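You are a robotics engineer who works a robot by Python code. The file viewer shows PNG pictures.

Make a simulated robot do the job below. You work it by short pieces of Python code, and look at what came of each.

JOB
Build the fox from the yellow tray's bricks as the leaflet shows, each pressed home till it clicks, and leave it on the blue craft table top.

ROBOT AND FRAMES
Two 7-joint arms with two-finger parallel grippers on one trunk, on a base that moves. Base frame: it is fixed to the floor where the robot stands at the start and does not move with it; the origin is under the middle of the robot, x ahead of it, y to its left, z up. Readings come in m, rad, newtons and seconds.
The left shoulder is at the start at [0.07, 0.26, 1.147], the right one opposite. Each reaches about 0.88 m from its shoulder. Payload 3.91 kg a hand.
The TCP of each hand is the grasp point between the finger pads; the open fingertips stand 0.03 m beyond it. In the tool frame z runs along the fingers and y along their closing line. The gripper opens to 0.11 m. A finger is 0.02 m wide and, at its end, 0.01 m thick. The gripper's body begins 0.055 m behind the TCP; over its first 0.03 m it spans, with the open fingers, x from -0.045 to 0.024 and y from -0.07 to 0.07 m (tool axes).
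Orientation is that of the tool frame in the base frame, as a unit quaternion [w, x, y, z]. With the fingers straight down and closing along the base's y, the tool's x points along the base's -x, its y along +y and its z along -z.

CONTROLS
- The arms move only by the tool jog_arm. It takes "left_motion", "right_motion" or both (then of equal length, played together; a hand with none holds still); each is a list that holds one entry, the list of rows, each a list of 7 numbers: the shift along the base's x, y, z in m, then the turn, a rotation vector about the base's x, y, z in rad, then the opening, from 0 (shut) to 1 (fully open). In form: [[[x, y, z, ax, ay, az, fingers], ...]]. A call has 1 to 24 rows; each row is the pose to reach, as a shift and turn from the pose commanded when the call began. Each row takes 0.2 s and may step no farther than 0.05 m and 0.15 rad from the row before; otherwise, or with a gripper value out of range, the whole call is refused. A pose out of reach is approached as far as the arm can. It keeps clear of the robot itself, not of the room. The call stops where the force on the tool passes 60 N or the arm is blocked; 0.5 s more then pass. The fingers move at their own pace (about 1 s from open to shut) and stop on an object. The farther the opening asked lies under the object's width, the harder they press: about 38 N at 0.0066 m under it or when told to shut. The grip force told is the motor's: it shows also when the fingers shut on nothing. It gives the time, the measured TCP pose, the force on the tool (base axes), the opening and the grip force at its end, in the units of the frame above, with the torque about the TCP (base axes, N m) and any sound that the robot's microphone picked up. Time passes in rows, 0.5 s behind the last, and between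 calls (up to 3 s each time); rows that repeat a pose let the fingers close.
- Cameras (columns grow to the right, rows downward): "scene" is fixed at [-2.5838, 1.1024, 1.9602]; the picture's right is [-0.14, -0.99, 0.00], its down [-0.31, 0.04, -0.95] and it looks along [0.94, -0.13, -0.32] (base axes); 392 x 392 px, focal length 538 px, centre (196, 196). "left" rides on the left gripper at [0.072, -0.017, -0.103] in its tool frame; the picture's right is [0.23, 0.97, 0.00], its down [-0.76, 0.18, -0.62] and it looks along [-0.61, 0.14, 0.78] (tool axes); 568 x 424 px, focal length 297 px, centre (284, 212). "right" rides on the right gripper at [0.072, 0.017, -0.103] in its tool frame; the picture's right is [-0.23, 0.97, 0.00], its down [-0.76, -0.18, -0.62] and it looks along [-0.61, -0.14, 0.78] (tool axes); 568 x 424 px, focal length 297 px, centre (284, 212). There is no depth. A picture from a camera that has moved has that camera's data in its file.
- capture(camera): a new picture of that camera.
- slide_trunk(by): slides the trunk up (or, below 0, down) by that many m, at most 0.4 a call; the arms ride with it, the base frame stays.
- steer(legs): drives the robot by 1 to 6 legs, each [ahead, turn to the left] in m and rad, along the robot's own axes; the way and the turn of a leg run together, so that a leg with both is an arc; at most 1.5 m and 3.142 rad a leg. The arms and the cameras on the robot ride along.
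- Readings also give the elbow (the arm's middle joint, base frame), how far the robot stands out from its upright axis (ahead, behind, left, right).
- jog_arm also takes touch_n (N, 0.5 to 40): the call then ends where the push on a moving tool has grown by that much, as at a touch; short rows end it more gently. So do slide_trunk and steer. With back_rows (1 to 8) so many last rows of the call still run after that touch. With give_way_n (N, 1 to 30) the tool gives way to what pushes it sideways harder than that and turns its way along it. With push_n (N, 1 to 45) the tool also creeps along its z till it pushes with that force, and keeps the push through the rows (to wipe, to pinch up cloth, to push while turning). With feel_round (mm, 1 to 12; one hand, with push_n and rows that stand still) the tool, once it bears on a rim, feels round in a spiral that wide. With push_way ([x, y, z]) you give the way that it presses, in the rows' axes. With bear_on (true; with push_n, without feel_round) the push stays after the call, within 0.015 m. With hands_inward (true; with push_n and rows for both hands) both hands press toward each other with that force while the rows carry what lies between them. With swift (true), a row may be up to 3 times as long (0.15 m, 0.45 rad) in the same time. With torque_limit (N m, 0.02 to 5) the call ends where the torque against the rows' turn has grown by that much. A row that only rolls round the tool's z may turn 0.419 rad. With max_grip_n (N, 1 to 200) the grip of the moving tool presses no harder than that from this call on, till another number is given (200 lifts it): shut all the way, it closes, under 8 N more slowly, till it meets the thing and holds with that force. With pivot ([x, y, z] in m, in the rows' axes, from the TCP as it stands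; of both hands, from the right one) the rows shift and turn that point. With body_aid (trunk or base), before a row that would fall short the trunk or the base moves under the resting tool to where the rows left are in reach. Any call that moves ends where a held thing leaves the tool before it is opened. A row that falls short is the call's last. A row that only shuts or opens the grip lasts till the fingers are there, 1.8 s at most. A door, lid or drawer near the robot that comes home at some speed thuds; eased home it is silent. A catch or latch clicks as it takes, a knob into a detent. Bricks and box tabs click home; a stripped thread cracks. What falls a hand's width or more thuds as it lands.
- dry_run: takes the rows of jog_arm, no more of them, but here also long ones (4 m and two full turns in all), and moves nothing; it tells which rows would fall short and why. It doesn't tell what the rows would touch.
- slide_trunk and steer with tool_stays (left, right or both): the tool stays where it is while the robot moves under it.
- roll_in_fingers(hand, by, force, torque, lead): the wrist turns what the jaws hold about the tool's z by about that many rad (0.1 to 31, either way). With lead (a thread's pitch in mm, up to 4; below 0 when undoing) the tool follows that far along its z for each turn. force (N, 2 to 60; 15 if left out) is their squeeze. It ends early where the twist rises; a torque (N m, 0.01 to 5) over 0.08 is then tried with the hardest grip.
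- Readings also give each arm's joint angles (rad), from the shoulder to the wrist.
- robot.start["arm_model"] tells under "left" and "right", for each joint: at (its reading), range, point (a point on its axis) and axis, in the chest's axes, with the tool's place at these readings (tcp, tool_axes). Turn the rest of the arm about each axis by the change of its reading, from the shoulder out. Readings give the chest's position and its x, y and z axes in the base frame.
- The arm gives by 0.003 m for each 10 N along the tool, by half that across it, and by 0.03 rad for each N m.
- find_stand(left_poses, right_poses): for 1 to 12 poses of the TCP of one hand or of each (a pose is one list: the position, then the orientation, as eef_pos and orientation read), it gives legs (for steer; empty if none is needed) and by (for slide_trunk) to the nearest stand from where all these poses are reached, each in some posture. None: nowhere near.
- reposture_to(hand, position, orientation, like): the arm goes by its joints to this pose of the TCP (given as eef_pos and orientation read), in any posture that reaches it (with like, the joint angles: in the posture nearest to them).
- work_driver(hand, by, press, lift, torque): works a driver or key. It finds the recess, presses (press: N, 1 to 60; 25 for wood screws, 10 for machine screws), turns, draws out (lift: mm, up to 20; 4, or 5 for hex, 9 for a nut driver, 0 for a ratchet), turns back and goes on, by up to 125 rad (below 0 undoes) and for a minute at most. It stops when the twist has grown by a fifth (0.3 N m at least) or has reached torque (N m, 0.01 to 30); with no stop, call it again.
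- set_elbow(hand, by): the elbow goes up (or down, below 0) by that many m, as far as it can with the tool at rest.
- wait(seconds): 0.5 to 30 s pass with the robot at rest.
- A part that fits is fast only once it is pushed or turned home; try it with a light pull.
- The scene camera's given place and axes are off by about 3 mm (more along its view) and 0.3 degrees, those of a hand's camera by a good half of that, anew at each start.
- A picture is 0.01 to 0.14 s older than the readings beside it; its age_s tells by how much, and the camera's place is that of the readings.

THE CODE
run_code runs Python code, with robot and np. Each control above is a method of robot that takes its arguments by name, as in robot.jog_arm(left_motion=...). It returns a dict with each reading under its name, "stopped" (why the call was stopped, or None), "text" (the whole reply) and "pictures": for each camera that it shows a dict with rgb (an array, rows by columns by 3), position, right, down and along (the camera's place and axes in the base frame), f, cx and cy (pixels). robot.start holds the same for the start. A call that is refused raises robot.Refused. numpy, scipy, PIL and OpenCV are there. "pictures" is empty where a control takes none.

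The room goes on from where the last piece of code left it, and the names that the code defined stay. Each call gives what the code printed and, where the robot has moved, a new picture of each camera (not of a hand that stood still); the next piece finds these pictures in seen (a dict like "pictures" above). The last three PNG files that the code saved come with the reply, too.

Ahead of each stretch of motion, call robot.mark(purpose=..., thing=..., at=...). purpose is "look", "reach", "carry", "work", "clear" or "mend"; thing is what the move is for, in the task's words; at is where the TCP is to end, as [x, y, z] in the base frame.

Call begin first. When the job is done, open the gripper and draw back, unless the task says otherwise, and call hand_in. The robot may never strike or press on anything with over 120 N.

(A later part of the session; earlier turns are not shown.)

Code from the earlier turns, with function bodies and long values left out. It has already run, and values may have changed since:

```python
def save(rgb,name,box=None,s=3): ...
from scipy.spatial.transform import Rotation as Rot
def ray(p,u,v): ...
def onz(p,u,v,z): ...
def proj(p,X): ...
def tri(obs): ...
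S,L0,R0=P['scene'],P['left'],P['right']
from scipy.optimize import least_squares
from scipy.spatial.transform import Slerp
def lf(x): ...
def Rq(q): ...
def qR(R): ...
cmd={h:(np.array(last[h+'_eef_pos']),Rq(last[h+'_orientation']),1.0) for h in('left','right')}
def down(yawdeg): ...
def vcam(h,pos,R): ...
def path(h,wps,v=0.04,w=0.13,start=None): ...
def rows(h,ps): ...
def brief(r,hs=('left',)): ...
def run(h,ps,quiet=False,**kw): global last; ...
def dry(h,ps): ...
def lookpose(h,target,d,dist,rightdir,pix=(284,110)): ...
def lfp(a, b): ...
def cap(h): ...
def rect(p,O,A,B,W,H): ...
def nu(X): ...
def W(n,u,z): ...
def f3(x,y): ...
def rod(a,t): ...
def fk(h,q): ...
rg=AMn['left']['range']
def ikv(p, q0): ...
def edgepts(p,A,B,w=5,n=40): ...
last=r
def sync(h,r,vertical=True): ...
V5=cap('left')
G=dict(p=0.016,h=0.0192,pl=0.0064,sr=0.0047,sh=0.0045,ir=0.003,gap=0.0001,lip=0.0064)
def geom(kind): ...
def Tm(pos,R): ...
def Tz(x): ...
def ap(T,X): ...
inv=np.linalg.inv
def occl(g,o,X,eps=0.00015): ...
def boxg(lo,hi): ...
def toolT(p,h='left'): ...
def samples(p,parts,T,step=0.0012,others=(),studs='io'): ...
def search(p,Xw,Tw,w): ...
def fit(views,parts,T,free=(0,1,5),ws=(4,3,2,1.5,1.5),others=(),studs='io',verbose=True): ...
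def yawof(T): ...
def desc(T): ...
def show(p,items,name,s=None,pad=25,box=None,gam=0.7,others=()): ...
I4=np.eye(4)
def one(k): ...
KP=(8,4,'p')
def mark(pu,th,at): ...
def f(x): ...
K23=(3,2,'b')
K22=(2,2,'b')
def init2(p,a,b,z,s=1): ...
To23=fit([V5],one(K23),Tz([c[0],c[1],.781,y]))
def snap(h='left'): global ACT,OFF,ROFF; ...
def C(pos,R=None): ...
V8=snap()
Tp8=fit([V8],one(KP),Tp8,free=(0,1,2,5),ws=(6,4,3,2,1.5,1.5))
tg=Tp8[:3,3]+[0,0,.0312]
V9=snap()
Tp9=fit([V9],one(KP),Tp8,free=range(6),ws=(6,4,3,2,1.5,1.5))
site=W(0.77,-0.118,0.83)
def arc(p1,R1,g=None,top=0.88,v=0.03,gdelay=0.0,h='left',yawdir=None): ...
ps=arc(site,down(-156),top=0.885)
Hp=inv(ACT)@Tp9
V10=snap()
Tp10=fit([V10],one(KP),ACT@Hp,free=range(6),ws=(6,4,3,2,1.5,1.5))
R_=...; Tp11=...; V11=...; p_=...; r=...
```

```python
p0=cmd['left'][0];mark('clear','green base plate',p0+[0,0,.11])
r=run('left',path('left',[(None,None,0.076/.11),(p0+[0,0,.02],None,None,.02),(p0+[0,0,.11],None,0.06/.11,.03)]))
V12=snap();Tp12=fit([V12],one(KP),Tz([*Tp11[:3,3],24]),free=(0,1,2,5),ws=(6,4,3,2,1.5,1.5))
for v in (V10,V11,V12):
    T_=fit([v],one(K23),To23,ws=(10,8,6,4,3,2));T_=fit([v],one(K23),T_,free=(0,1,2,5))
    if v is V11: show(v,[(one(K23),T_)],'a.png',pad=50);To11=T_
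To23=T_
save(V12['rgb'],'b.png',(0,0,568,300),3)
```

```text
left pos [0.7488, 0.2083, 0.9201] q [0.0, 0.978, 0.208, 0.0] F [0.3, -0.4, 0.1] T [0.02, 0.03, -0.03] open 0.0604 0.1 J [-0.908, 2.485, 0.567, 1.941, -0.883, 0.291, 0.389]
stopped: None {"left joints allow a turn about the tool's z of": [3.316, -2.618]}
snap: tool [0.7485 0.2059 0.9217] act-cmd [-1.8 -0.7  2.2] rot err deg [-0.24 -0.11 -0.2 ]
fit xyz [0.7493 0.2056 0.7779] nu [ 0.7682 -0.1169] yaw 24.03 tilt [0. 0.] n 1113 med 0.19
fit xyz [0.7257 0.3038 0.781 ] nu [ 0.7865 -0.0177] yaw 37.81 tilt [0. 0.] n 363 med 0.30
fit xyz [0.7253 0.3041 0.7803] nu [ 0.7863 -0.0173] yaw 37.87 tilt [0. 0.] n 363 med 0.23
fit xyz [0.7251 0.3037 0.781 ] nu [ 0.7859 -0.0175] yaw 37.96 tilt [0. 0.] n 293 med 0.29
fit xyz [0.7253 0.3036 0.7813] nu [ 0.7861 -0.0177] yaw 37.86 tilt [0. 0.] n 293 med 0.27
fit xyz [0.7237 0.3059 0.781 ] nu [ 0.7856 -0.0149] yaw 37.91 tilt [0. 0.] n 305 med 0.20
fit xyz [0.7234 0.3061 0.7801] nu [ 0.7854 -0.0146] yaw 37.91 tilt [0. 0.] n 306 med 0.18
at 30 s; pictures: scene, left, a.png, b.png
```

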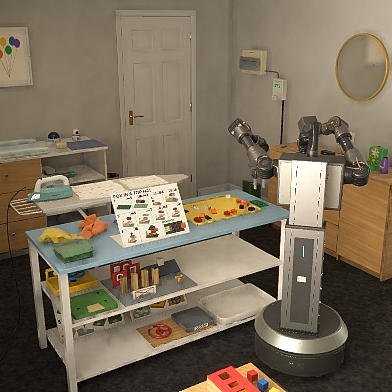

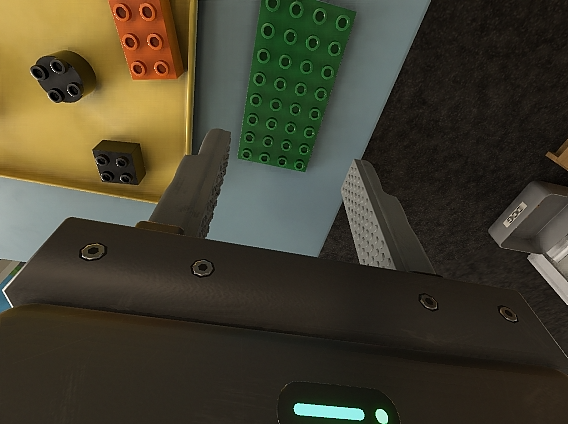

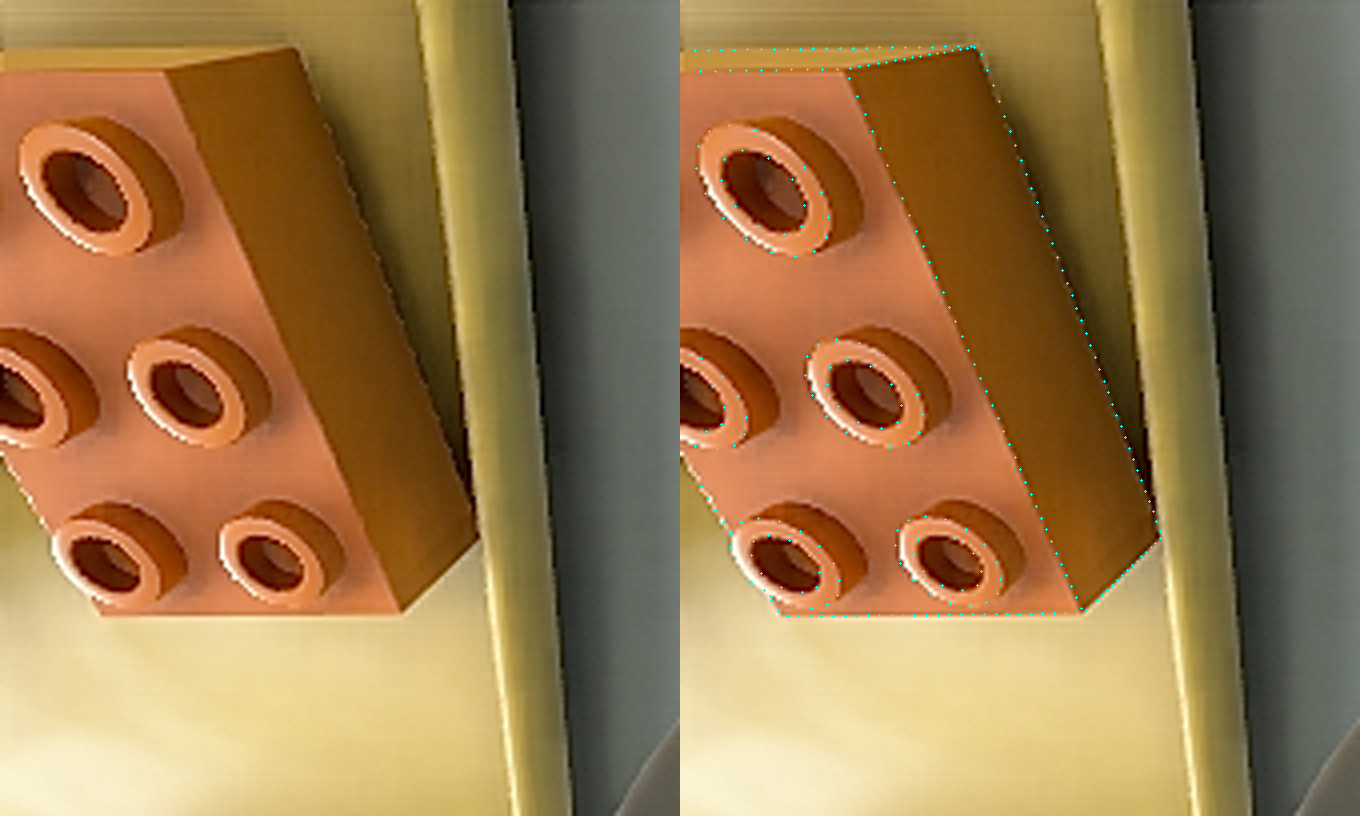

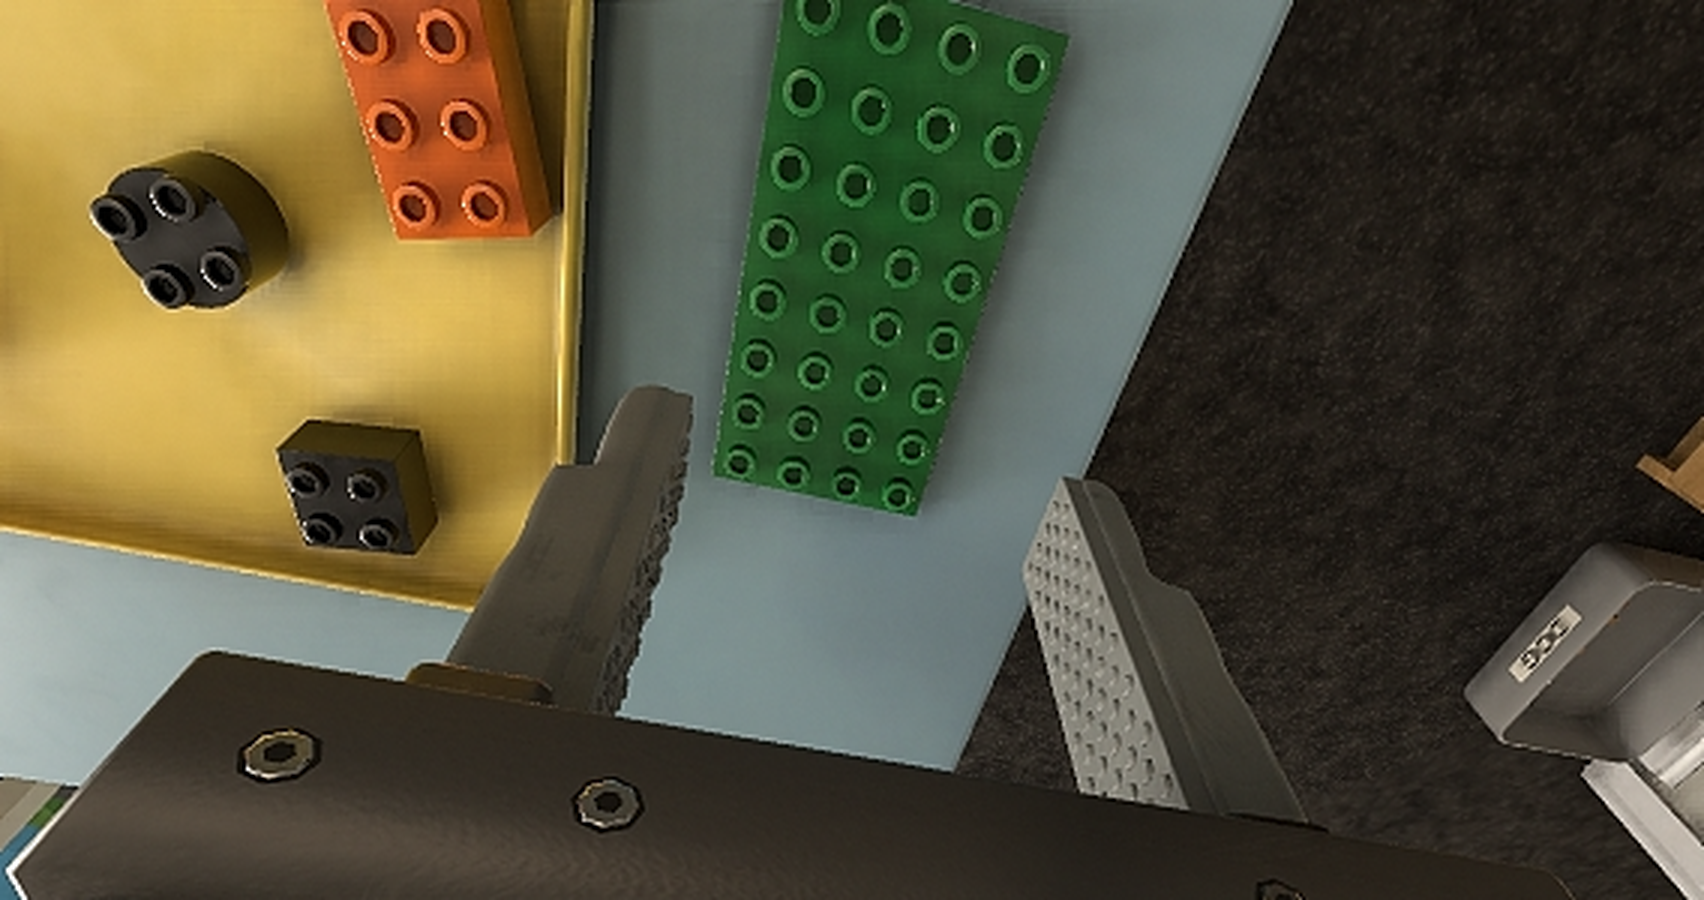

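```python
To5=fit([V5],one(K23),To23)
for z in (0.785,0.788,0.791,0.794):
    print(z,[[round(float(nu(onz(v,a,b,z+T_[2,3]-.7805)-T_[:3,3])[1])*1e3,1) for a,b in px_] for v,T_,px_ in [(V11,To11,[(104.5,0),(128,204)]),(V12,To23,[(568/3,0),(556/3,460/3)]),(V5,To5,[(780/3,543/3),(900/3,567/3)])]])
print('outer bottom',[round(float(nu(onz(V11,a,b,0.7785)-To11[:3,3])[1])*1e3,1) for a,b in[(128,0),(143,204)]])
def chestT(): return Tm(np.array(last['chest position']),Rot.from_matrix(np.array(last['chest axes']).T))
def ik(pos,R,q0,wq=0.05):
    Tc=inv(chestT())@Tm(pos,R);q0=np.clip(q0,rg[:,0]+.01,rg[:,1]-.01)
    def f(q):
        t,Rm,pts=fk('left',q);mg=np.minimum(q-rg[:,0],rg[:,1]-q)
        return np.r_[(t-Tc[:3,3])*100,Rot.from_matrix(Rm@Tc[:3,:3].T).as_rotvec()*30,np.maximum(0,0.6-mg)*.5,wq*(q-q0)]
    r=least_squares(f,q0,bounds=(rg[:,0],rg[:,1]),max_nfev=100);return r.x,np.linalg.norm(r.fun[:6])
hov=np.array([*To23[:2,3],0.90]);Rh=down(yawof(To23)-180)
q1,e=ik(hov,Rh,np.array([1.7,.9,-2.15,1.9,-1.1,0,.4]));print(q1,e)
q0=np.array(last['left_joint angles'])
for t in np.linspace(0,1,9):
    p,Rm,pts=fk('left',q0+(q1-q0)*t);print(nu(ap(chestT(),p)).round(3),Rm[:,2].round(2),nu(ap(chestT(),pts[3])).round(2))
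for n in (0.70,0.72,0.82):
  for z in (0.82,0.93):
    print(n,z,ik(W(n,-.117,z),down(-156),q0)[0].round(2),ik(W(n,-.117,z),down(-156),q1)[0].round(2))
```

```text
fit xyz [0.7263 0.3062 0.7801] nu [ 0.7881 -0.0157] yaw 38.25 tilt [0. 0.] n 357 med 0.27
0.785 [[-23.0, -22.9], [-24.5, -24.9], [-32.6, -32.7]]
0.788 [[-24.4, -24.3], [-25.3, -25.6], [-30.7, -30.8]]
0.791 [[-25.8, -25.7], [-26.0, -26.4], [-28.7, -28.8]]
0.794 [[-27.2, -27.2], [-26.7, -27.1], [-26.8, -26.9]]
outer bottom [-28.0, -27.8]
[ 2.0617  1.0826 -2.2038  2.041  -1.2997  0.1127  0.4092] 0.0037763321800275205
[ 0.769 -0.114  0.921] [ 0.  0. -1.] [0.75 0.09 1.32]
[0.853 0.008 0.981] [ 0.1   0.11 -0.99] [0.72 0.2  1.36]
[0.87  0.116 0.987] [ 0.13  0.09 -0.99] [0.69 0.3  1.34]
[0.848 0.168 0.943] [ 0.15 -0.02 -0.99] [0.68 0.37 1.28]
[0.814 0.155 0.884] [ 0.15 -0.18 -0.97] [0.68 0.4  1.21]
[0.78  0.098 0.844] [ 0.11 -0.31 -0.95] [0.71 0.37 1.15]
[0.757 0.035 0.835] [ 0.04 -0.34 -0.94] [0.74 0.32 1.13]
[ 0.756 -0.006  0.854] [-0.01 -0.23 -0.97] [0.77 0.26 1.16]
[ 0.785 -0.015  0.9  ] [ 0.  0. -1.] [0.78 0.21 1.23]
0.7 0.82 [-1.15  2.57  0.58  2.07 -0.76 -0.01  0.58] [ 1.78  0.74 -2.15  2.05 -1.11 -0.06  0.52]
0.7 0.93 [-0.91  2.5   0.7   2.15 -0.94  0.21  0.61] [ 2.1   0.73 -2.19  2.14 -1.16  0.19  0.59]
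0.72 0.82 [-1.15  2.55  0.57  2.01 -0.76  0.03  0.51] [ 1.78  0.76 -2.15  1.99 -1.11 -0.03  0.44]
0.72 0.93 [-0.91  2.49  0.68  2.09 -0.94  0.24  0.54] [ 2.09  0.75 -2.2   2.08 -1.17  0.21  0.51]
0.82 0.82 [-1.15  2.53  0.46  1.69 -0.69  0.24  0.26] [ 1.76  0.8  -2.14  1.64 -1.13  0.1   0.09]
0.82 0.93 [-0.93  2.47  0.57  1.75 -0.93  0.38  0.22] [ 2.05  0.79 -2.23  1.71 -1.22  0.29  0.13]
at 30 s; pictures: none, as the robot has not moved
```

```python
hov=np.array([*To23[:2,3],0.925]);Rh=down(yawof(To23)-90)
q1,e=ik(hov,Rh,np.array([2.1,1.0,-2.5,2.0,-1.0,0,1.9]),wq=.4);print(q1,e)
mark('reach','orange 2x3 brick',hov)
try:
    r=robot.reposture_to(hand='left',position=[float(x) for x in hov],orientation=[float(x) for x in qR(Rh)],like=[float(x) for x in q1]);last=r;brief(r)
    cmd['left']=(hov,Rh,cmd['left'][2]);V13=snap();print(r['left_elbow'],r['chest position'])
    T_=fit([V13],one(K23),To23,ws=(10,8,6,4,3,2));To23=fit([V13],one(K23),T_,free=(0,1,2,5))
    save(V13['rgb'],'b.png',(0,0,568,300),3)
except robot.Refused as e: print(e)
```

```text
[ 2.2209  1.0436 -2.3492  2.0559 -1.2532  0.183   1.9956] 0.005474926335370967
left pos [0.7238, 0.3058, 0.9258] q [0.0, 0.439, 0.899, -0.001] F [-0.6, 0.3, -0.5] T [0.01, 0.0, 0.02] open 0.0604 0.1 J [2.175, 1.065, -2.271, 2.047, -1.304, 0.178, 1.986]
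stopped: None {}
snap: tool [0.7256 0.3066 0.9254] act-cmd [2.2 0.5 0.4] rot err deg [ 0.06  0.07 -0.08]
[0.6188, 0.5095, 1.2481] [0.153, 0.0804, 1.148]
fit xyz [0.7273 0.3083 0.7801] nu [ 0.7898 -0.0142] yaw 37.75 tilt [0. 0.] n 357 med 0.28
fit xyz [0.7277 0.308  0.7786] nu [ 0.7901 -0.0146] yaw 37.75 tilt [0. 0.] n 357 med 0.25
at 36 s; pictures: scene, left, b.png
```

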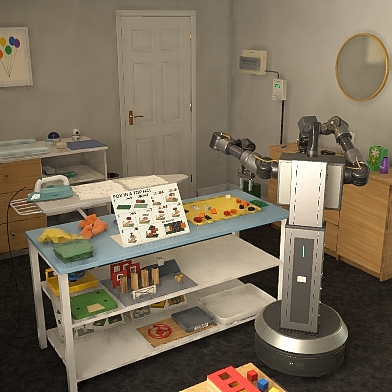

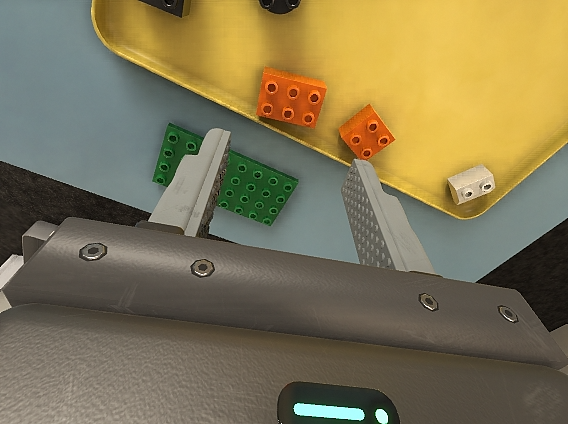

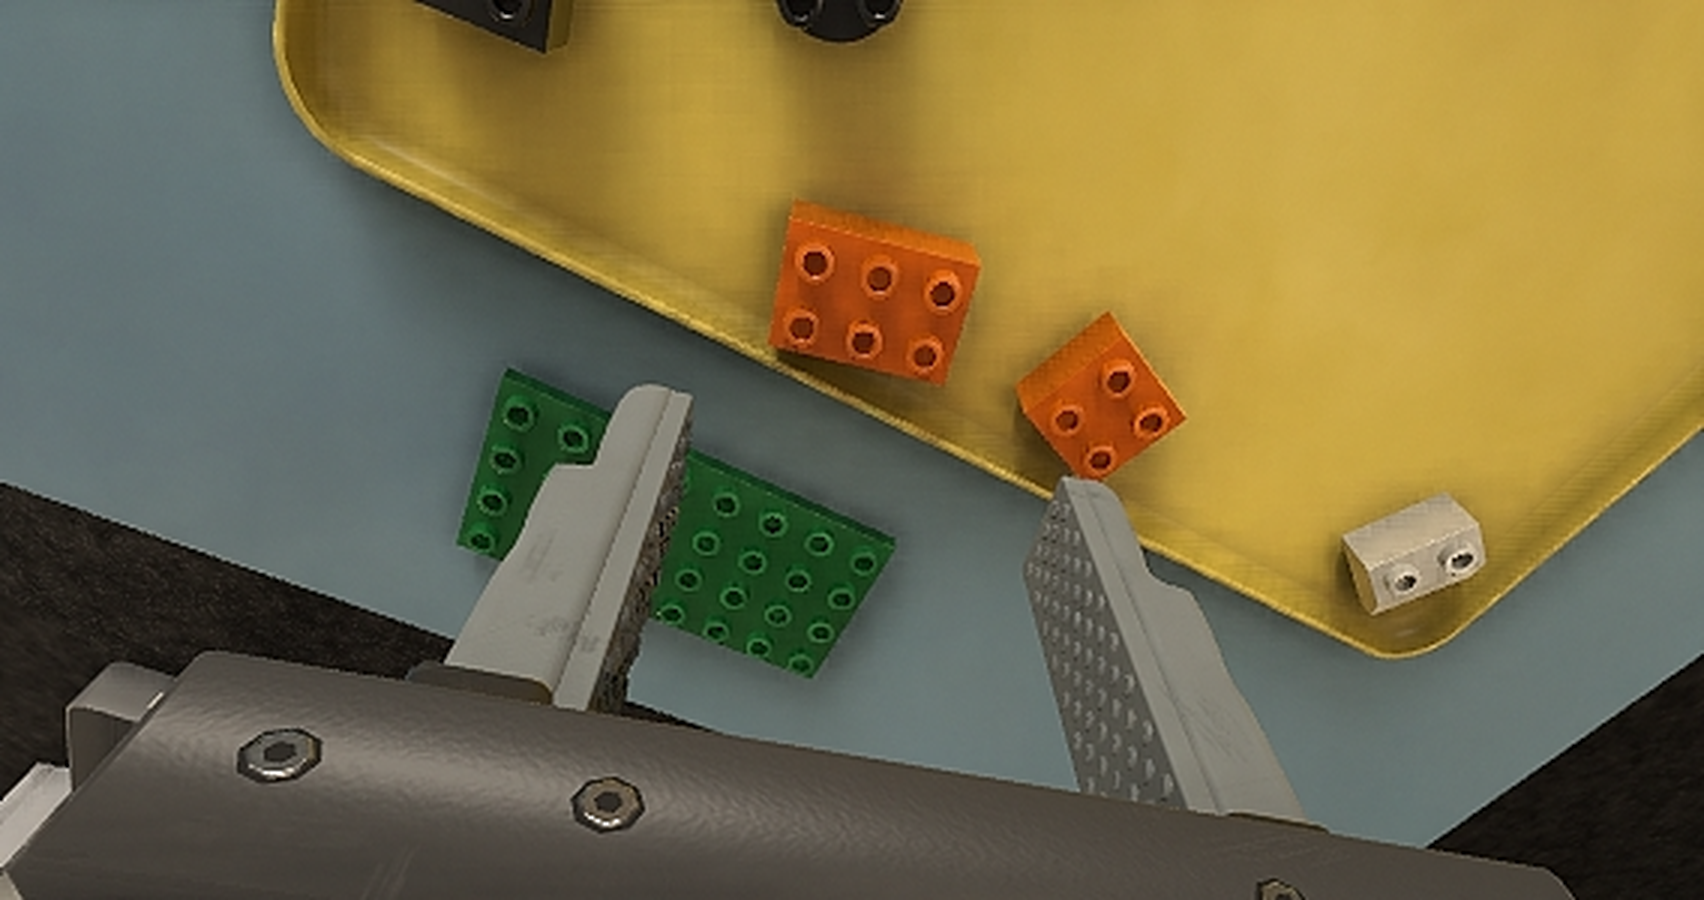

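```python
KS2=(2,2,'s');KS3=(3,2,'s');KW=(5,2,'p');KB=(4,4,'p');KR=(2,2,'r');FZ=0.7805
def reg(v,k,a,b,s,off=(0,0),dy=0,back=0):
    z=FZ+(G['pl'] if k[2]=='p' else G['h'])+G['sh']
    c,y,l=init2(v,np.array(a)+np.array(off)*s,np.array(b)+np.array(off)*s,z,s);y+=dy
    c=c+back*np.array([np.cos(np.radians(y)),np.sin(np.radians(y)),0])
    return fit([v],one(k),Tz([c[0],c[1],FZ,y]),ws=(4,3,2,1.5))
PT={}
PT['o22b']=(K22,reg(V13,K22,(1067,419),(1151,422),3,dy=45))
PT['wsl']=(KS2,reg(V13,KS2,(1405,581),(1461,560),3,dy=90,back=.008))
PT['blk']=(K22,reg(V12,K22,(303,481),(375,538),3,dy=45))
PT['rnd']=(KR,reg(V12,KR,(112,216),(219,271),3,dy=45))
PT['o22a']=(K22,reg(V5,K22,(725,140),(751,199),3,dy=45))
PT['osl2']=(KS2,reg(L0,KS2,(632,682),(685,722),7,(260,100),dy=90,back=.008))
PT['osl3']=(KS3,reg(L0,KS3,(148,885),(220,893),7,(260,100),dy=90,back=.016))
PT['r23']=(K23,reg(L0,K23,(1010,323),(1028,470),7,(260,100)))
PT['bsl']=(KS2,reg(L0,KS2,(635,440),(635,512),7,(260,100),dy=-90,back=.008))
PT['r22']=(K22,reg(L0,K22,(586,452),(623,471),2.5,dy=45))
show(V13,[(one(PT[k][0]),PT[k][1]) for k in('o22b','wsl')],'b.png')
TIP=0.0325
tg=np.array([*To23[:2,3],FZ+TIP+0.03]);p_,R_=C(tg,down(yawof(To23)-90))
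mark('reach','orange 2x3 brick',tg-[0,0,.023])
r=run('left',path('left',[(p_,R_,None,0.028)]));V14=snap()
T_=fit([V14],one(K23),To23,ws=(10,8,6,4,3,2));To23=fit([V14],one(K23),T_,free=(0,1,2,5));print((inv(ACT)@To23)[:3,3])
show(V14,[(one(K23),To23)],'a.png',pad=50)
```

```text
fit xyz [0.7908 0.3399 0.7805] nu [ 0.8607 -0.0112] yaw 93.59 tilt [0. 0.] n 281 med 0.26
fit xyz [0.8892 0.3935 0.7805] nu [ 0.9724 -0.0021] yaw 172.93 tilt [0. 0.] n 256 med 0.24
fit xyz [0.6147 0.2898 0.7805] nu [0.6794 0.0148] yaw -59.04 tilt [0. 0.] n 308 med 0.21
fit xyz [0.6628 0.3453 0.7805] nu [0.7459 0.0459] yaw -38.00 tilt [0. 0.] n 217 med 0.27
fit xyz [0.5939 0.4124 0.7805] nu [0.7103 0.1351] yaw 13.82 tilt [0. 0.] n 266 med 0.22
fit xyz [0.5458 0.6277 0.7805] nu [0.7539 0.3515] yaw 152.61 tilt [0. 0.] n 266 med 0.17
fit xyz [0.6093 0.5411 0.7805] nu [0.7767 0.2465] yaw -178.04 tilt [0. 0.] n 296 med 0.22
fit xyz [0.4725 0.6632 0.7805] nu [0.7014 0.4137] yaw 34.35 tilt [0. 0.] n 327 med 0.20
fit xyz [0.5073 0.5928 0.7805] nu [0.7045 0.3352] yaw -67.56 tilt [0. 0.] n 266 med 0.21
fit xyz [0.5624 0.464  0.7805] nu [0.7025 0.1951] yaw 114.45 tilt [0. 0.] n 308 med 0.21
left pos [0.727, 0.3083, 0.8431] q [-0.003, 0.438, 0.899, -0.001] F [0.3, -0.3, 0.3] T [-0.02, 0.02, 0.01] open 0.0604 0.0 J [1.922, 1.07, -2.239, 1.983, -1.18, 0.016, 1.939]
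stopped: None {"left joints allow a turn about the tool's z of": [4.887, -1.047]}
snap: tool [0.7271 0.3088 0.8433] act-cmd [1.5 1.3 0.7] rot err deg [0.04 0.27 0.02]
fit xyz [0.727  0.307  0.7786] nu [ 0.789  -0.0152] yaw 38.02 tilt [0. 0.] n 357 med 0.46
fit xyz [0.7262 0.3077 0.7808] nu [ 0.7886 -0.0143] yaw 37.91 tilt [0. 0.] n 357 med 0.26
[-0.0005 -0.0012  0.0625]
at 37 s; pictures: scene, left, b.png, a.png
```

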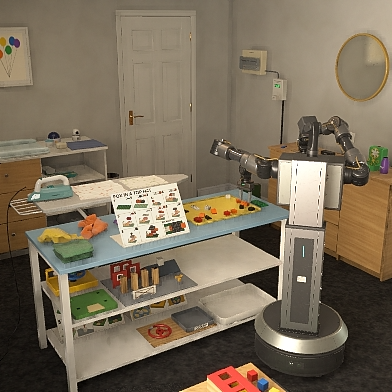

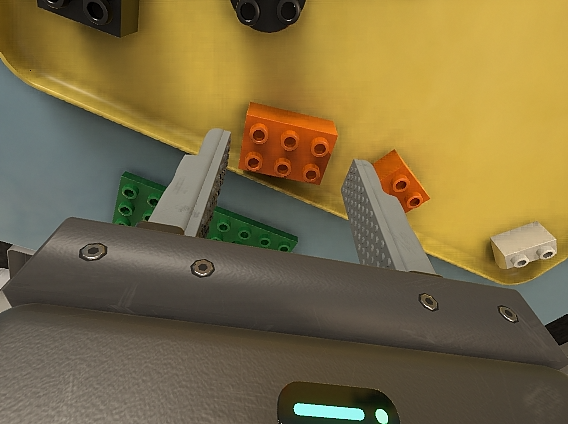

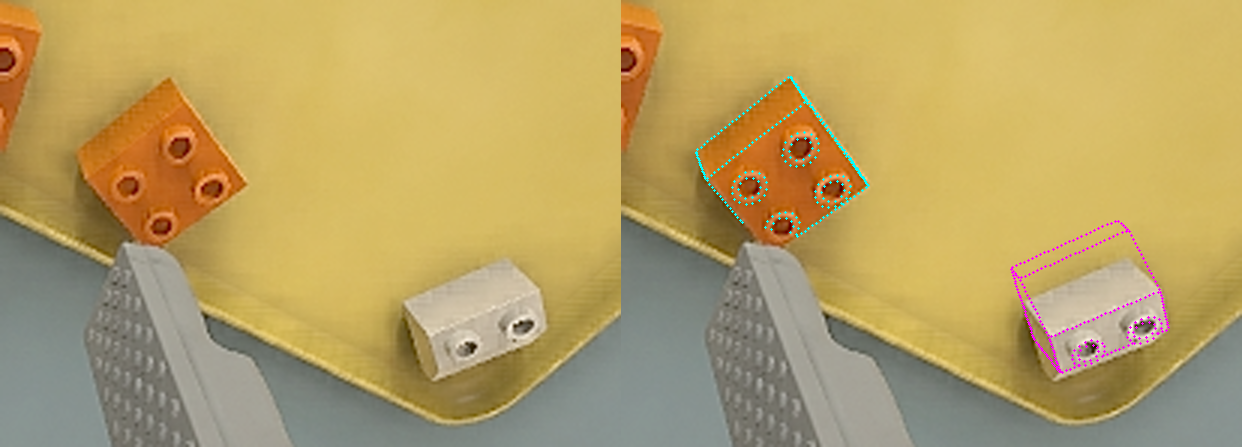

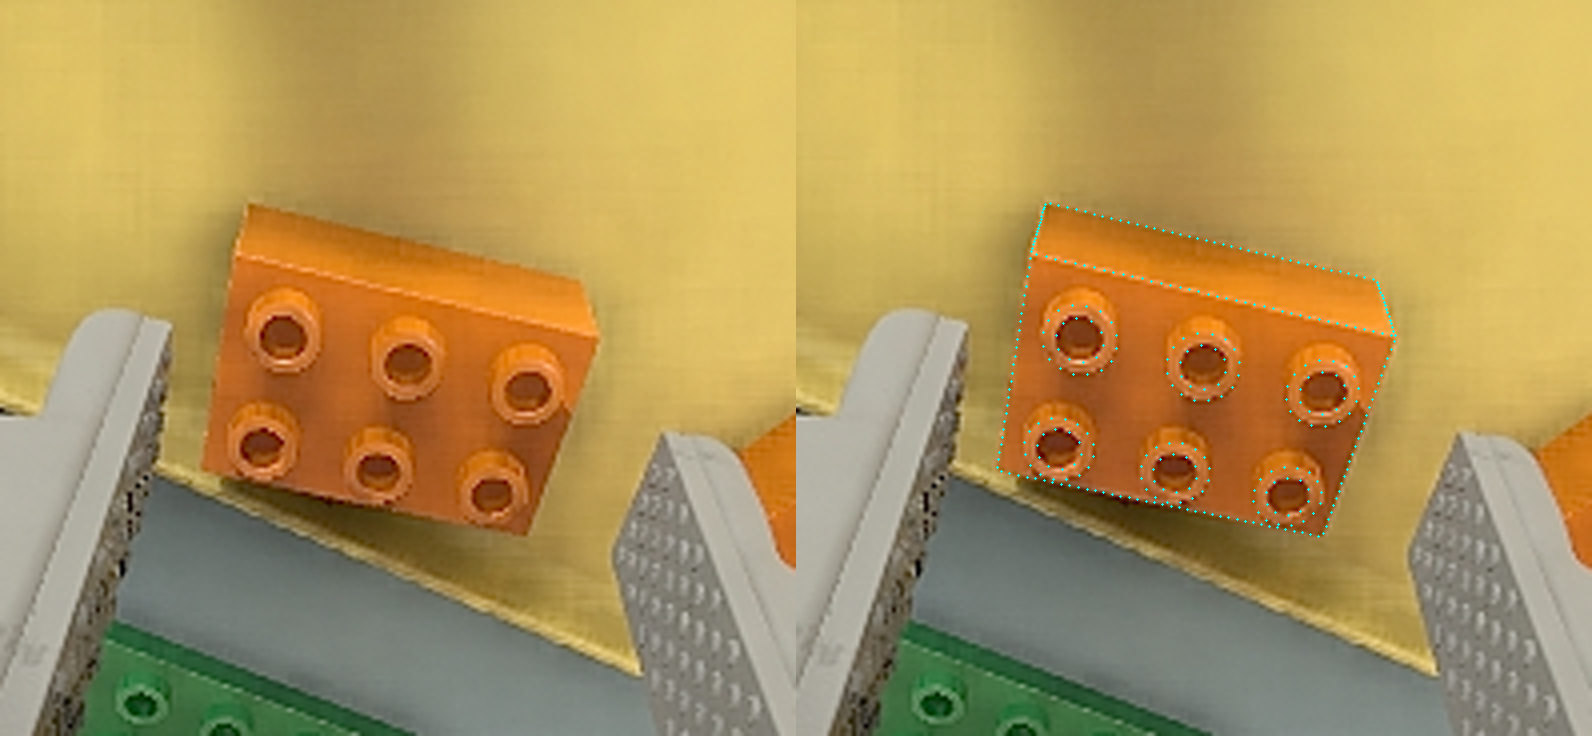

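```python
PT['wsl']=(KS2,reg(V13,KS2,(1405,581),(1461,560),3,dy=-90,back=.008))
def slot(c0,nx,z,yaw=0): return Tz([(c0+nx/2-4)*.016,0,z,yaw])
pl_,h_=G['pl'],G['h']
SL=dict(plate=(KP,I4),o23=(K23,slot(2,3,pl_)),blk=(K22,slot(5,2,pl_)),o22b=(K22,slot(0,2,pl_)),wsl=(KS2,slot(0,2,pl_+h_)),osl2=(KS2,slot(3,2,pl_+h_,180)),w22=(K22,slot(5,2,pl_+h_)),
 r23=(K23,slot(4,3,pl_+2*h_)),wpl=(KW,slot(4,5,pl_+3*h_)),o22a=(K22,slot(4,2,2*pl_+3*h_)),osl3=(KS3,slot(6,3,2*pl_+3*h_)),bpl=(KB,slot(3,4,2*pl_+4*h_)),rnd=(KR,slot(4,2,3*pl_+4*h_)))
built=['plate'];TM=Tz([*Tp12[:3,3],yawof(Tp12)-180])
def model(): return [SL[k] for k in built]
print('plate seen from +U side');TM=fit([V13],model(),TM,ws=(8,6,4,3,2,1.5))
tg=To23[:3,3]+[0,0,TIP+.007];p_,R_=C(tg,down(yawof(To23)-90))
mark('reach','orange 2x3 brick',tg)
r=run('left',path('left',[(p_,R_,None,0.008),(None,None,None),(None,None,0.25)]));V=snap()
T_=fit([V],one(K23),To23,free=(0,1,2,5));H=inv(ACT)@T_;print(H)
assert not r['stopped'] and r['left_opening']>0.044
Tt=TM@SL['o23'][1];tg=Tt[:3,3]+[0,0,H[2,3]+0.012]
mark('carry','orange 2x3 brick',tg-[0,0,.012])
r=run('left',arc(C(tg)[0],down(yawof(TM)+90),top=0.868,v=0.025));V15=snap()
Th=fit([V15],one(K23),ACT@H,free=range(6));print(inv(ACT)@Th)
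T_=fit([V15],model(),TM,ws=(8,6,4,3),others=[(K23,Th)]);T_=fit([V15],model(),T_,free=(0,1,2,5),others=[(K23,Th)]);T6=fit([V15],model(),T_,free=range(6),others=[(K23,Th)])
print(desc(inv(T6@SL['o23'][1])@Th))
show(V15,[(model(),T6),(one(K23),Th)],'a.png')
```

```text
fit xyz [0.9045 0.3916 0.7805] nu [ 0.9856 -0.0101] yaw -8.11 tilt [0. 0.] n 268 med 0.21
plate seen from +U side
fit xyz [0.7518 0.2091 0.7779] nu [ 0.7719 -0.1148] yaw -155.87 tilt [0. 0.] n 790 med 0.27
left pos [0.7248, 0.3068, 0.8189] q [0.002, 0.438, 0.899, 0.001] F [0.1, 0.3, 0.7] T [-0.01, -0.02, -0.03] open 0.0462 38.3 J [1.817, 1.075, -2.176, 1.963, -1.166, -0.042, 1.925]
stopped: None {'left_mean force': [0.11, 0.32, -0.26], 'right_mean force': [0.26, 0.15, 0.05], "left joints allow a turn about the tool's z of": [4.887, -1.047]}
snap: tool [0.7268 0.3063 0.8209] act-cmd [ 2.1 -0.1  1.2] rot err deg [ 0.07 -0.01 -0.03]
fit xyz [0.7272 0.3066 0.7817] nu [ 0.7891 -0.0157] yaw 37.91 tilt [0. 0.] n 311 med 0.27
[[ 0.001   1.     -0.0026  0.0001]
 [ 1.     -0.0009  0.0042  0.0004]
 [ 0.0042 -0.0026 -1.      0.0392]
 [ 0.      0.      0.      1.    ]]
left pos [0.756, 0.2143, 0.8332] q [-0.001, 0.542, 0.84, 0.001] F [-0.5, 0.4, 0.2] T [-0.01, 0.01, -0.05] open 0.0462 38.2 J [1.791, 0.817, -2.122, 1.817, -1.159, 0.054, 1.813]
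stopped: None {"left joints allow a turn about the tool's z of": [4.887, -1.222]}
snap: tool [0.7583 0.214  0.8335] act-cmd [ 1.3  1.6 -0.7] rot err deg [0.03 0.09 0.26]
fit xyz [0.7585 0.2145 0.7945] nu [ 0.7802 -0.1126] yaw 24.49 tilt [ 0.44 -0.41] n 311 med 0.25
[[ 0.0019  1.     -0.0086  0.0003]
 [ 1.     -0.0019  0.0029  0.0004]
 [ 0.0029 -0.0086 -1.      0.039 ]
 [ 0.      0.      0.      1.    ]]
fit xyz [0.7518 0.2074 0.7779] nu [ 0.7712 -0.1164] yaw -155.93 tilt [0. 0.] n 672 med 0.29
fit xyz [0.7518 0.2075 0.7781] nu [ 0.7712 -0.1162] yaw -155.91 tilt [0. 0.] n 673 med 0.22
fit xyz [0.7519 0.2074 0.7782] nu [ 0.7712 -0.1164] yaw -155.81 tilt [-0.63  0.62] n 673 med 0.19
xyz [-0.001  -0.0036  0.0099] nu [-0.0024 -0.0028] yaw -179.69 tilt [-0.55  1.38]
at 41 s; pictures: scene, left, a.png
```

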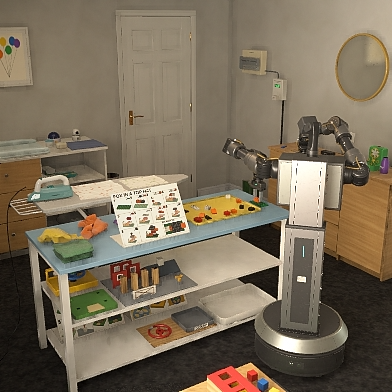

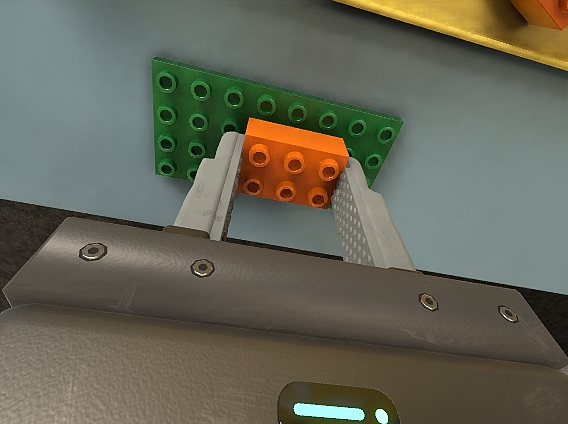

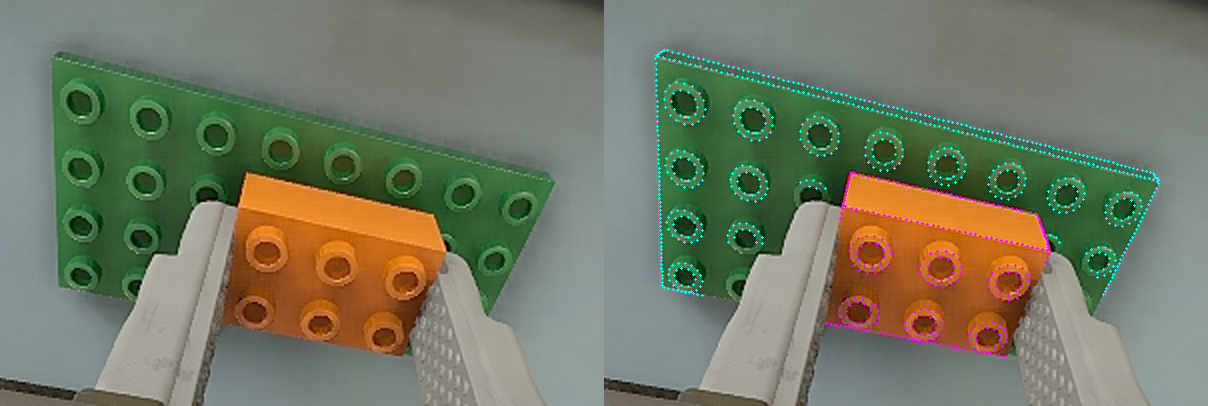

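```python
def measure(key,name='a.png',ws=(6,4,3),pad=20):
    global V,Th,TM,H,REL
    V=snap();k=SL[key][0]
    Th=fit([V],one(k),ACT@H,free=(0,1,2,5),ws=(3,2,1.5,1.5),verbose=False);H=inv(ACT)@Th;T6=fit([V],one(k),Th,free=range(6),ws=(2,1.5),verbose=False)
    T_=fit([V],model(),TM,ws=ws,others=[(k,Th)],verbose=False);TM=fit([V],model(),T_,free=(0,1,2,5),others=[(k,Th)])
    S_=TM@SL[key][1];d=TM[:3,:3].T@(Th[:3,3]-S_[:3,3]);dy=(yawof(Th)-yawof(S_)+45)%90-45
    REL=(d,dy);print('in hand',(H[:3,3]*1e3).round(2),'tilt6',np.degrees(T6[:2,2]).round(2),'| REL mm',(d*1e3).round(2),'yaw %.2f'%dy)
    show(V,[(model(),TM),(one(k),Th)],name,pad=pad)
def goal(dx=0,dy=0,dz=0):
    d,y=REL;dR=Rot.from_euler('z',-y,degrees=True);arm=Th[:3,3]-ACT[:3,3]
    return cmd['left'][0]+TM[:3,:3]@(np.array([dx,dy,dz])-d)-(dR.apply(arm)-arm),dR*cmd['left'][1]
measure('o23')
r=run('left',path('left',[(*goal(dz=.006),None,0.004)]));measure('o23')
show(V,[(model(),TM),(one(K23),Th)],'b.png',box=(140,50,270,130))
```

```text
snap: tool [0.7583 0.214  0.8335] act-cmd [ 1.3  1.6 -0.7] rot err deg [0.03 0.09 0.26]
fit xyz [0.7518 0.2075 0.7781] nu [ 0.7712 -0.1162] yaw -155.91 tilt [0. 0.] n 673 med 0.22
in hand [ 0.31  0.38 38.88] tilt6 [ 0.42 -0.32] | REL mm [-0.92 -3.64 10.11] yaw 0.41
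left pos [0.7576, 0.2089, 0.8308] q [-0.001, 0.545, 0.838, 0.0] F [-0.2, -0.3, 0.5] T [0.01, 0.01, -0.01] open 0.0462 38.1 J [1.78, 0.803, -2.121, 1.803, -1.152, 0.052, 1.805]
stopped: None {"left joints allow a turn about the tool's z of": [4.887, -1.222]}
snap: tool [0.7599 0.2097 0.829 ] act-cmd [ 2.2  0.9 -1.1] rot err deg [0.08 0.05 0.12]
fit xyz [0.752  0.2081 0.7771] nu [ 0.7716 -0.1158] yaw -155.97 tilt [0. 0.] n 711 med 0.21
in hand [ 0.34  0.37 38.88] tilt6 [ 0.32 -0.15] | REL mm [-0.22  1.36  6.6 ] yaw -0.09
at 41 s; pictures: scene, left, a.png, b.png
```

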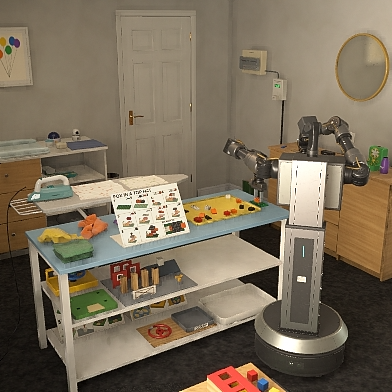

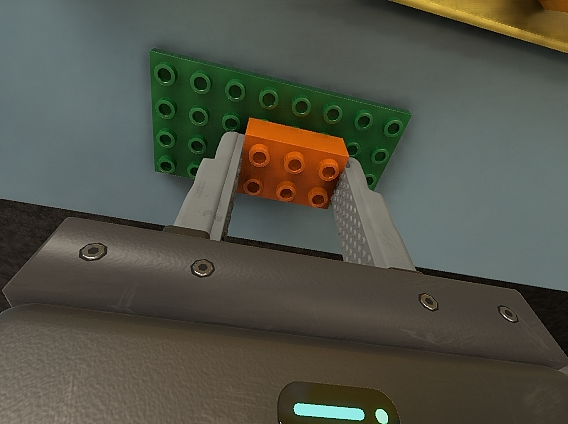

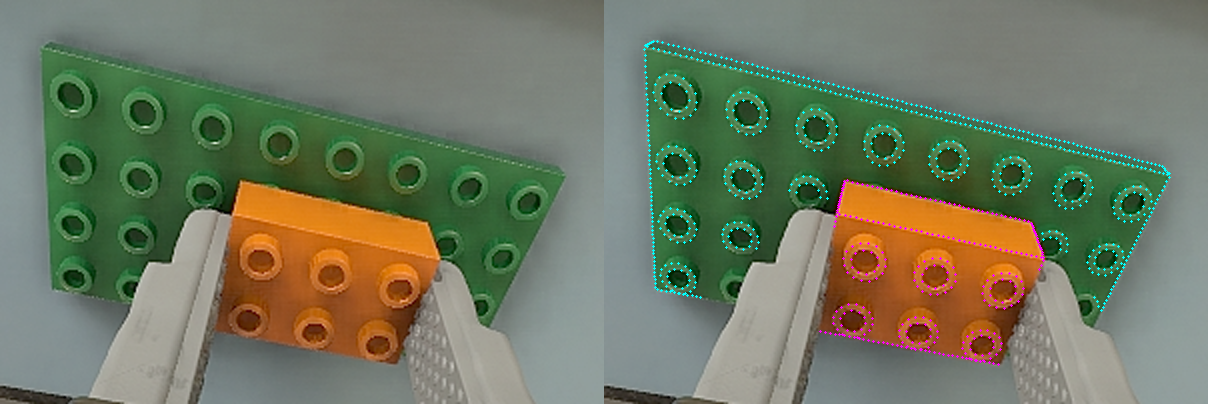

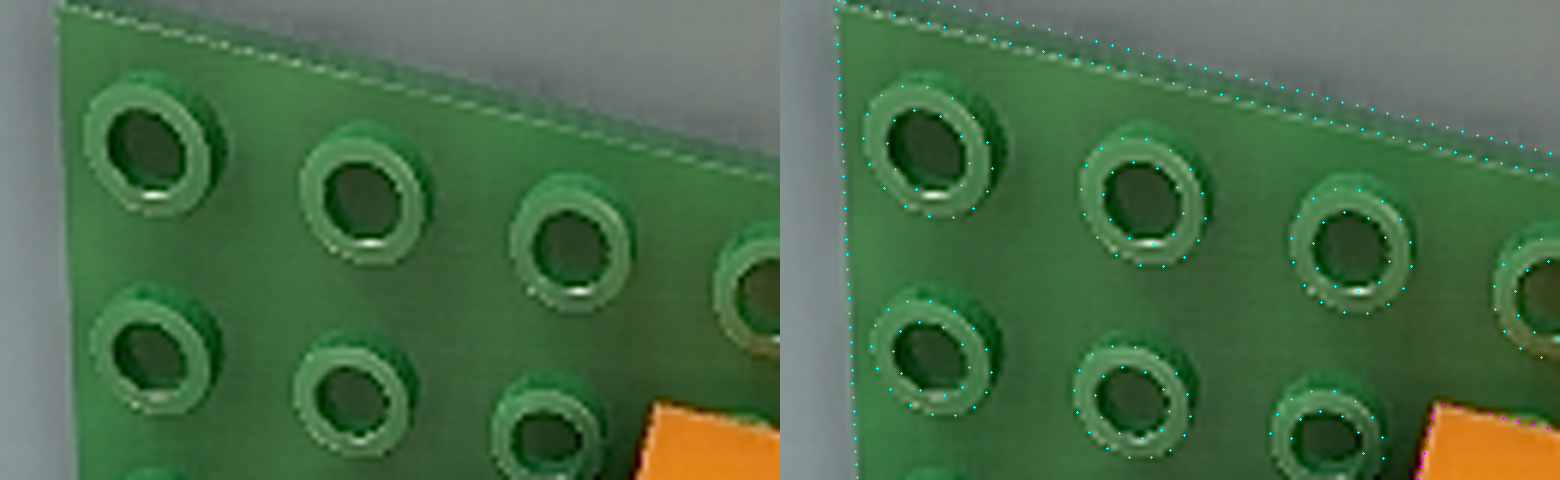

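```python
G['ir']=0.00285
measure('o23');print(V['age_s'])
measure('o23')
```

```text
snap: tool [0.7599 0.2097 0.829 ] act-cmd [ 2.2  0.9 -1.1] rot err deg [0.08 0.05 0.12]
fit xyz [0.752  0.2081 0.7771] nu [ 0.7716 -0.1158] yaw -155.96 tilt [0. 0.] n 696 med 0.22
in hand [ 0.36  0.36 38.84] tilt6 [ 0.2  -0.01] | REL mm [-0.21  1.35  6.62] yaw -0.10
0.031
snap: tool [0.7599 0.2097 0.829 ] act-cmd [ 2.2  0.9 -1.1] rot err deg [0.08 0.05 0.12]
fit xyz [0.752  0.2081 0.7771] nu [ 0.7716 -0.1158] yaw -155.96 tilt [0. 0.] n 696 med 0.22
in hand [ 0.36  0.36 38.84] tilt6 [ 0.37 -0.54] | REL mm [-0.21  1.36  6.62] yaw -0.10
at 41 s; pictures: a.png
```

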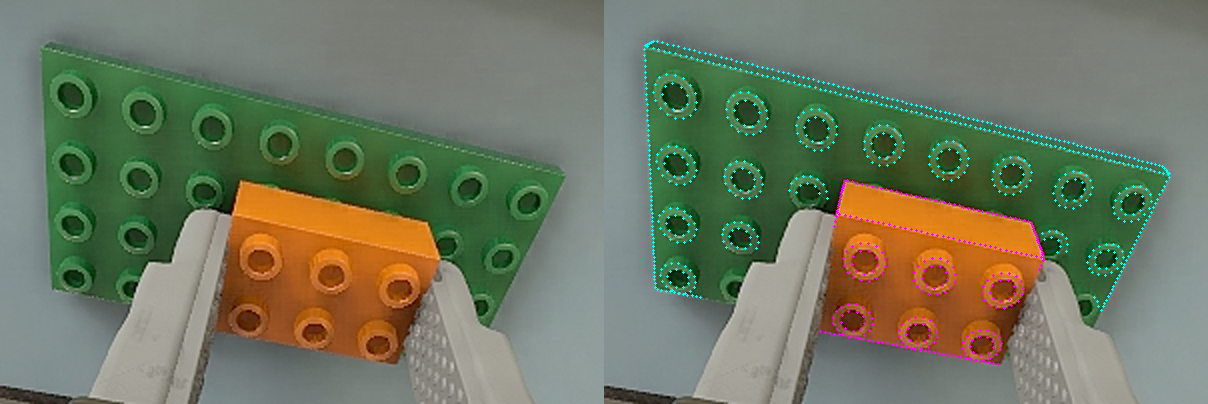

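```python
g1=goal(dy=.0002,dz=.005);g2=goal(dy=.0002,dz=-.001)
mark('carry','orange 2x3 brick',g2[0])
r=run('left',path('left',[(*g1,None,0.003),(*g2,None,0.001)]),touch_n=4);measure('o23');print(r['text'][-300:])
```

```text
left pos [0.7571, 0.21, 0.8254] q [-0.001, 0.545, 0.838, 0.0] F [0.4, 0.2, 1.3] T [0.04, -0.01, 0.01] open 0.0462 38.2 J [1.77, 0.805, -2.121, 1.803, -1.148, 0.044, 1.805]
stopped: stopped in row 7 (left hand): the force on the tool changed by as much as was asked; the commanded pose now lies on the row's line, as far along as the tool got {"left joints allow a turn about the tool's z of": [4.887, -1.222], 'stopped in row 7 (left hand)': "the force on the tool changed by as much as was asked; the commanded pose now lies on the row's line, as far along as the tool got"}
snap: tool [0.7586 0.2098 0.8266] act-cmd [ 1.5 -0.2  1.2] rot err deg [ 0.16 -0.11  0.02]
fit xyz [0.7513 0.2074 0.7785] nu [ 0.7708 -0.1161] yaw -156.23 tilt [0. 0.] n 679 med 0.24
in hand [ 0.34  0.37 38.85] tilt6 [-0.01 -0.18] | REL mm [-0.08  0.36  2.87] yaw 0.19
 0.332]
chest position: [0.1537, 0.0806, 1.1472]
chest axes: [[0.9146, -0.4045, -0.0001], [0.4045, 0.9146, -0.0002], [0.0001, 0.0001, 1.0]]
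stopped in row 7 (left hand): the force on the tool changed by as much as was asked; the commanded pose now lies on the row's line, as far along as the tool got
at 44 s; pictures: scene, left, a.png
```

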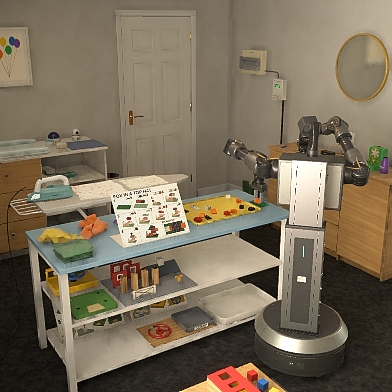

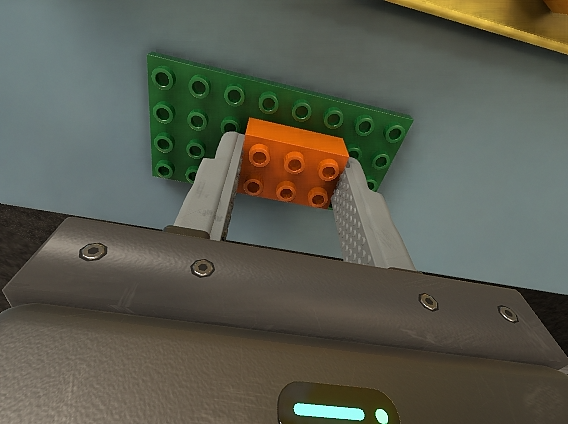

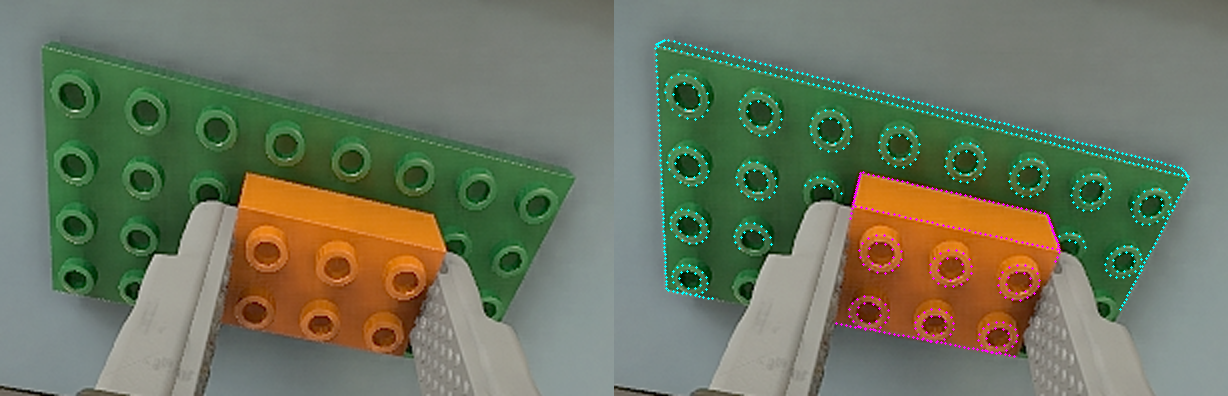

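```python
mark('work','orange 2x3 brick',cmd['left'][0]-[0,0,.003])
r=run('left',[cmd['left']]*6,push_n=25);measure('o23');print(r['text'][-400:])
```

```text
left pos [0.7574, 0.2089, 0.8226] q [0.001, 0.545, 0.839, 0.002] F [2.0, 3.7, 24.9] T [0.05, 0.12, 0.0] open 0.0462 37.9 J [1.756, 0.803, -2.117, 1.792, -1.143, 0.037, 1.798]
stopped: None {'left_mean force': [1.08, 2.89, 16.98], 'right_mean force': [0.06, -0.2, -0.06], "left joints allow a turn about the tool's z of": [4.887, -1.222], 'heard': 'click'}
snap: tool [0.7584 0.2088 0.8225] act-cmd [ 1.  -0.1 -0.1] rot err deg [ 0.11 -0.25  0.03]
fit xyz [0.7512 0.2065 0.7777] nu [ 0.7702 -0.1169] yaw -156.22 tilt [0. 0.] n 724 med 0.22
in hand [ 0.38  0.36 38.71] tilt6 [-0.38  0.4 ] | REL mm [-0.07  0.34 -0.33] yaw 0.15
 -0.859, 0.85, -3.004]
right_elbow: [0.4306, -0.171, 1.3548]
left joints allow a turn about the tool's z of: [4.887, -1.222]
trunk travel left (down, up): [-0.657, 0.283]
robot x, y, heading: [0.1552, 0.0801, -0.414]
stands out: [0.566, 0.284, 0.595, 0.333]
chest position: [0.1517, 0.0797, 1.1471]
chest axes: [[0.9146, -0.4043, 0.0018], [0.4043, 0.9146, 0.0007], [-0.002, 0.0001, 1.0]]
heard: click
at 45 s; pictures: scene, left, a.png
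```

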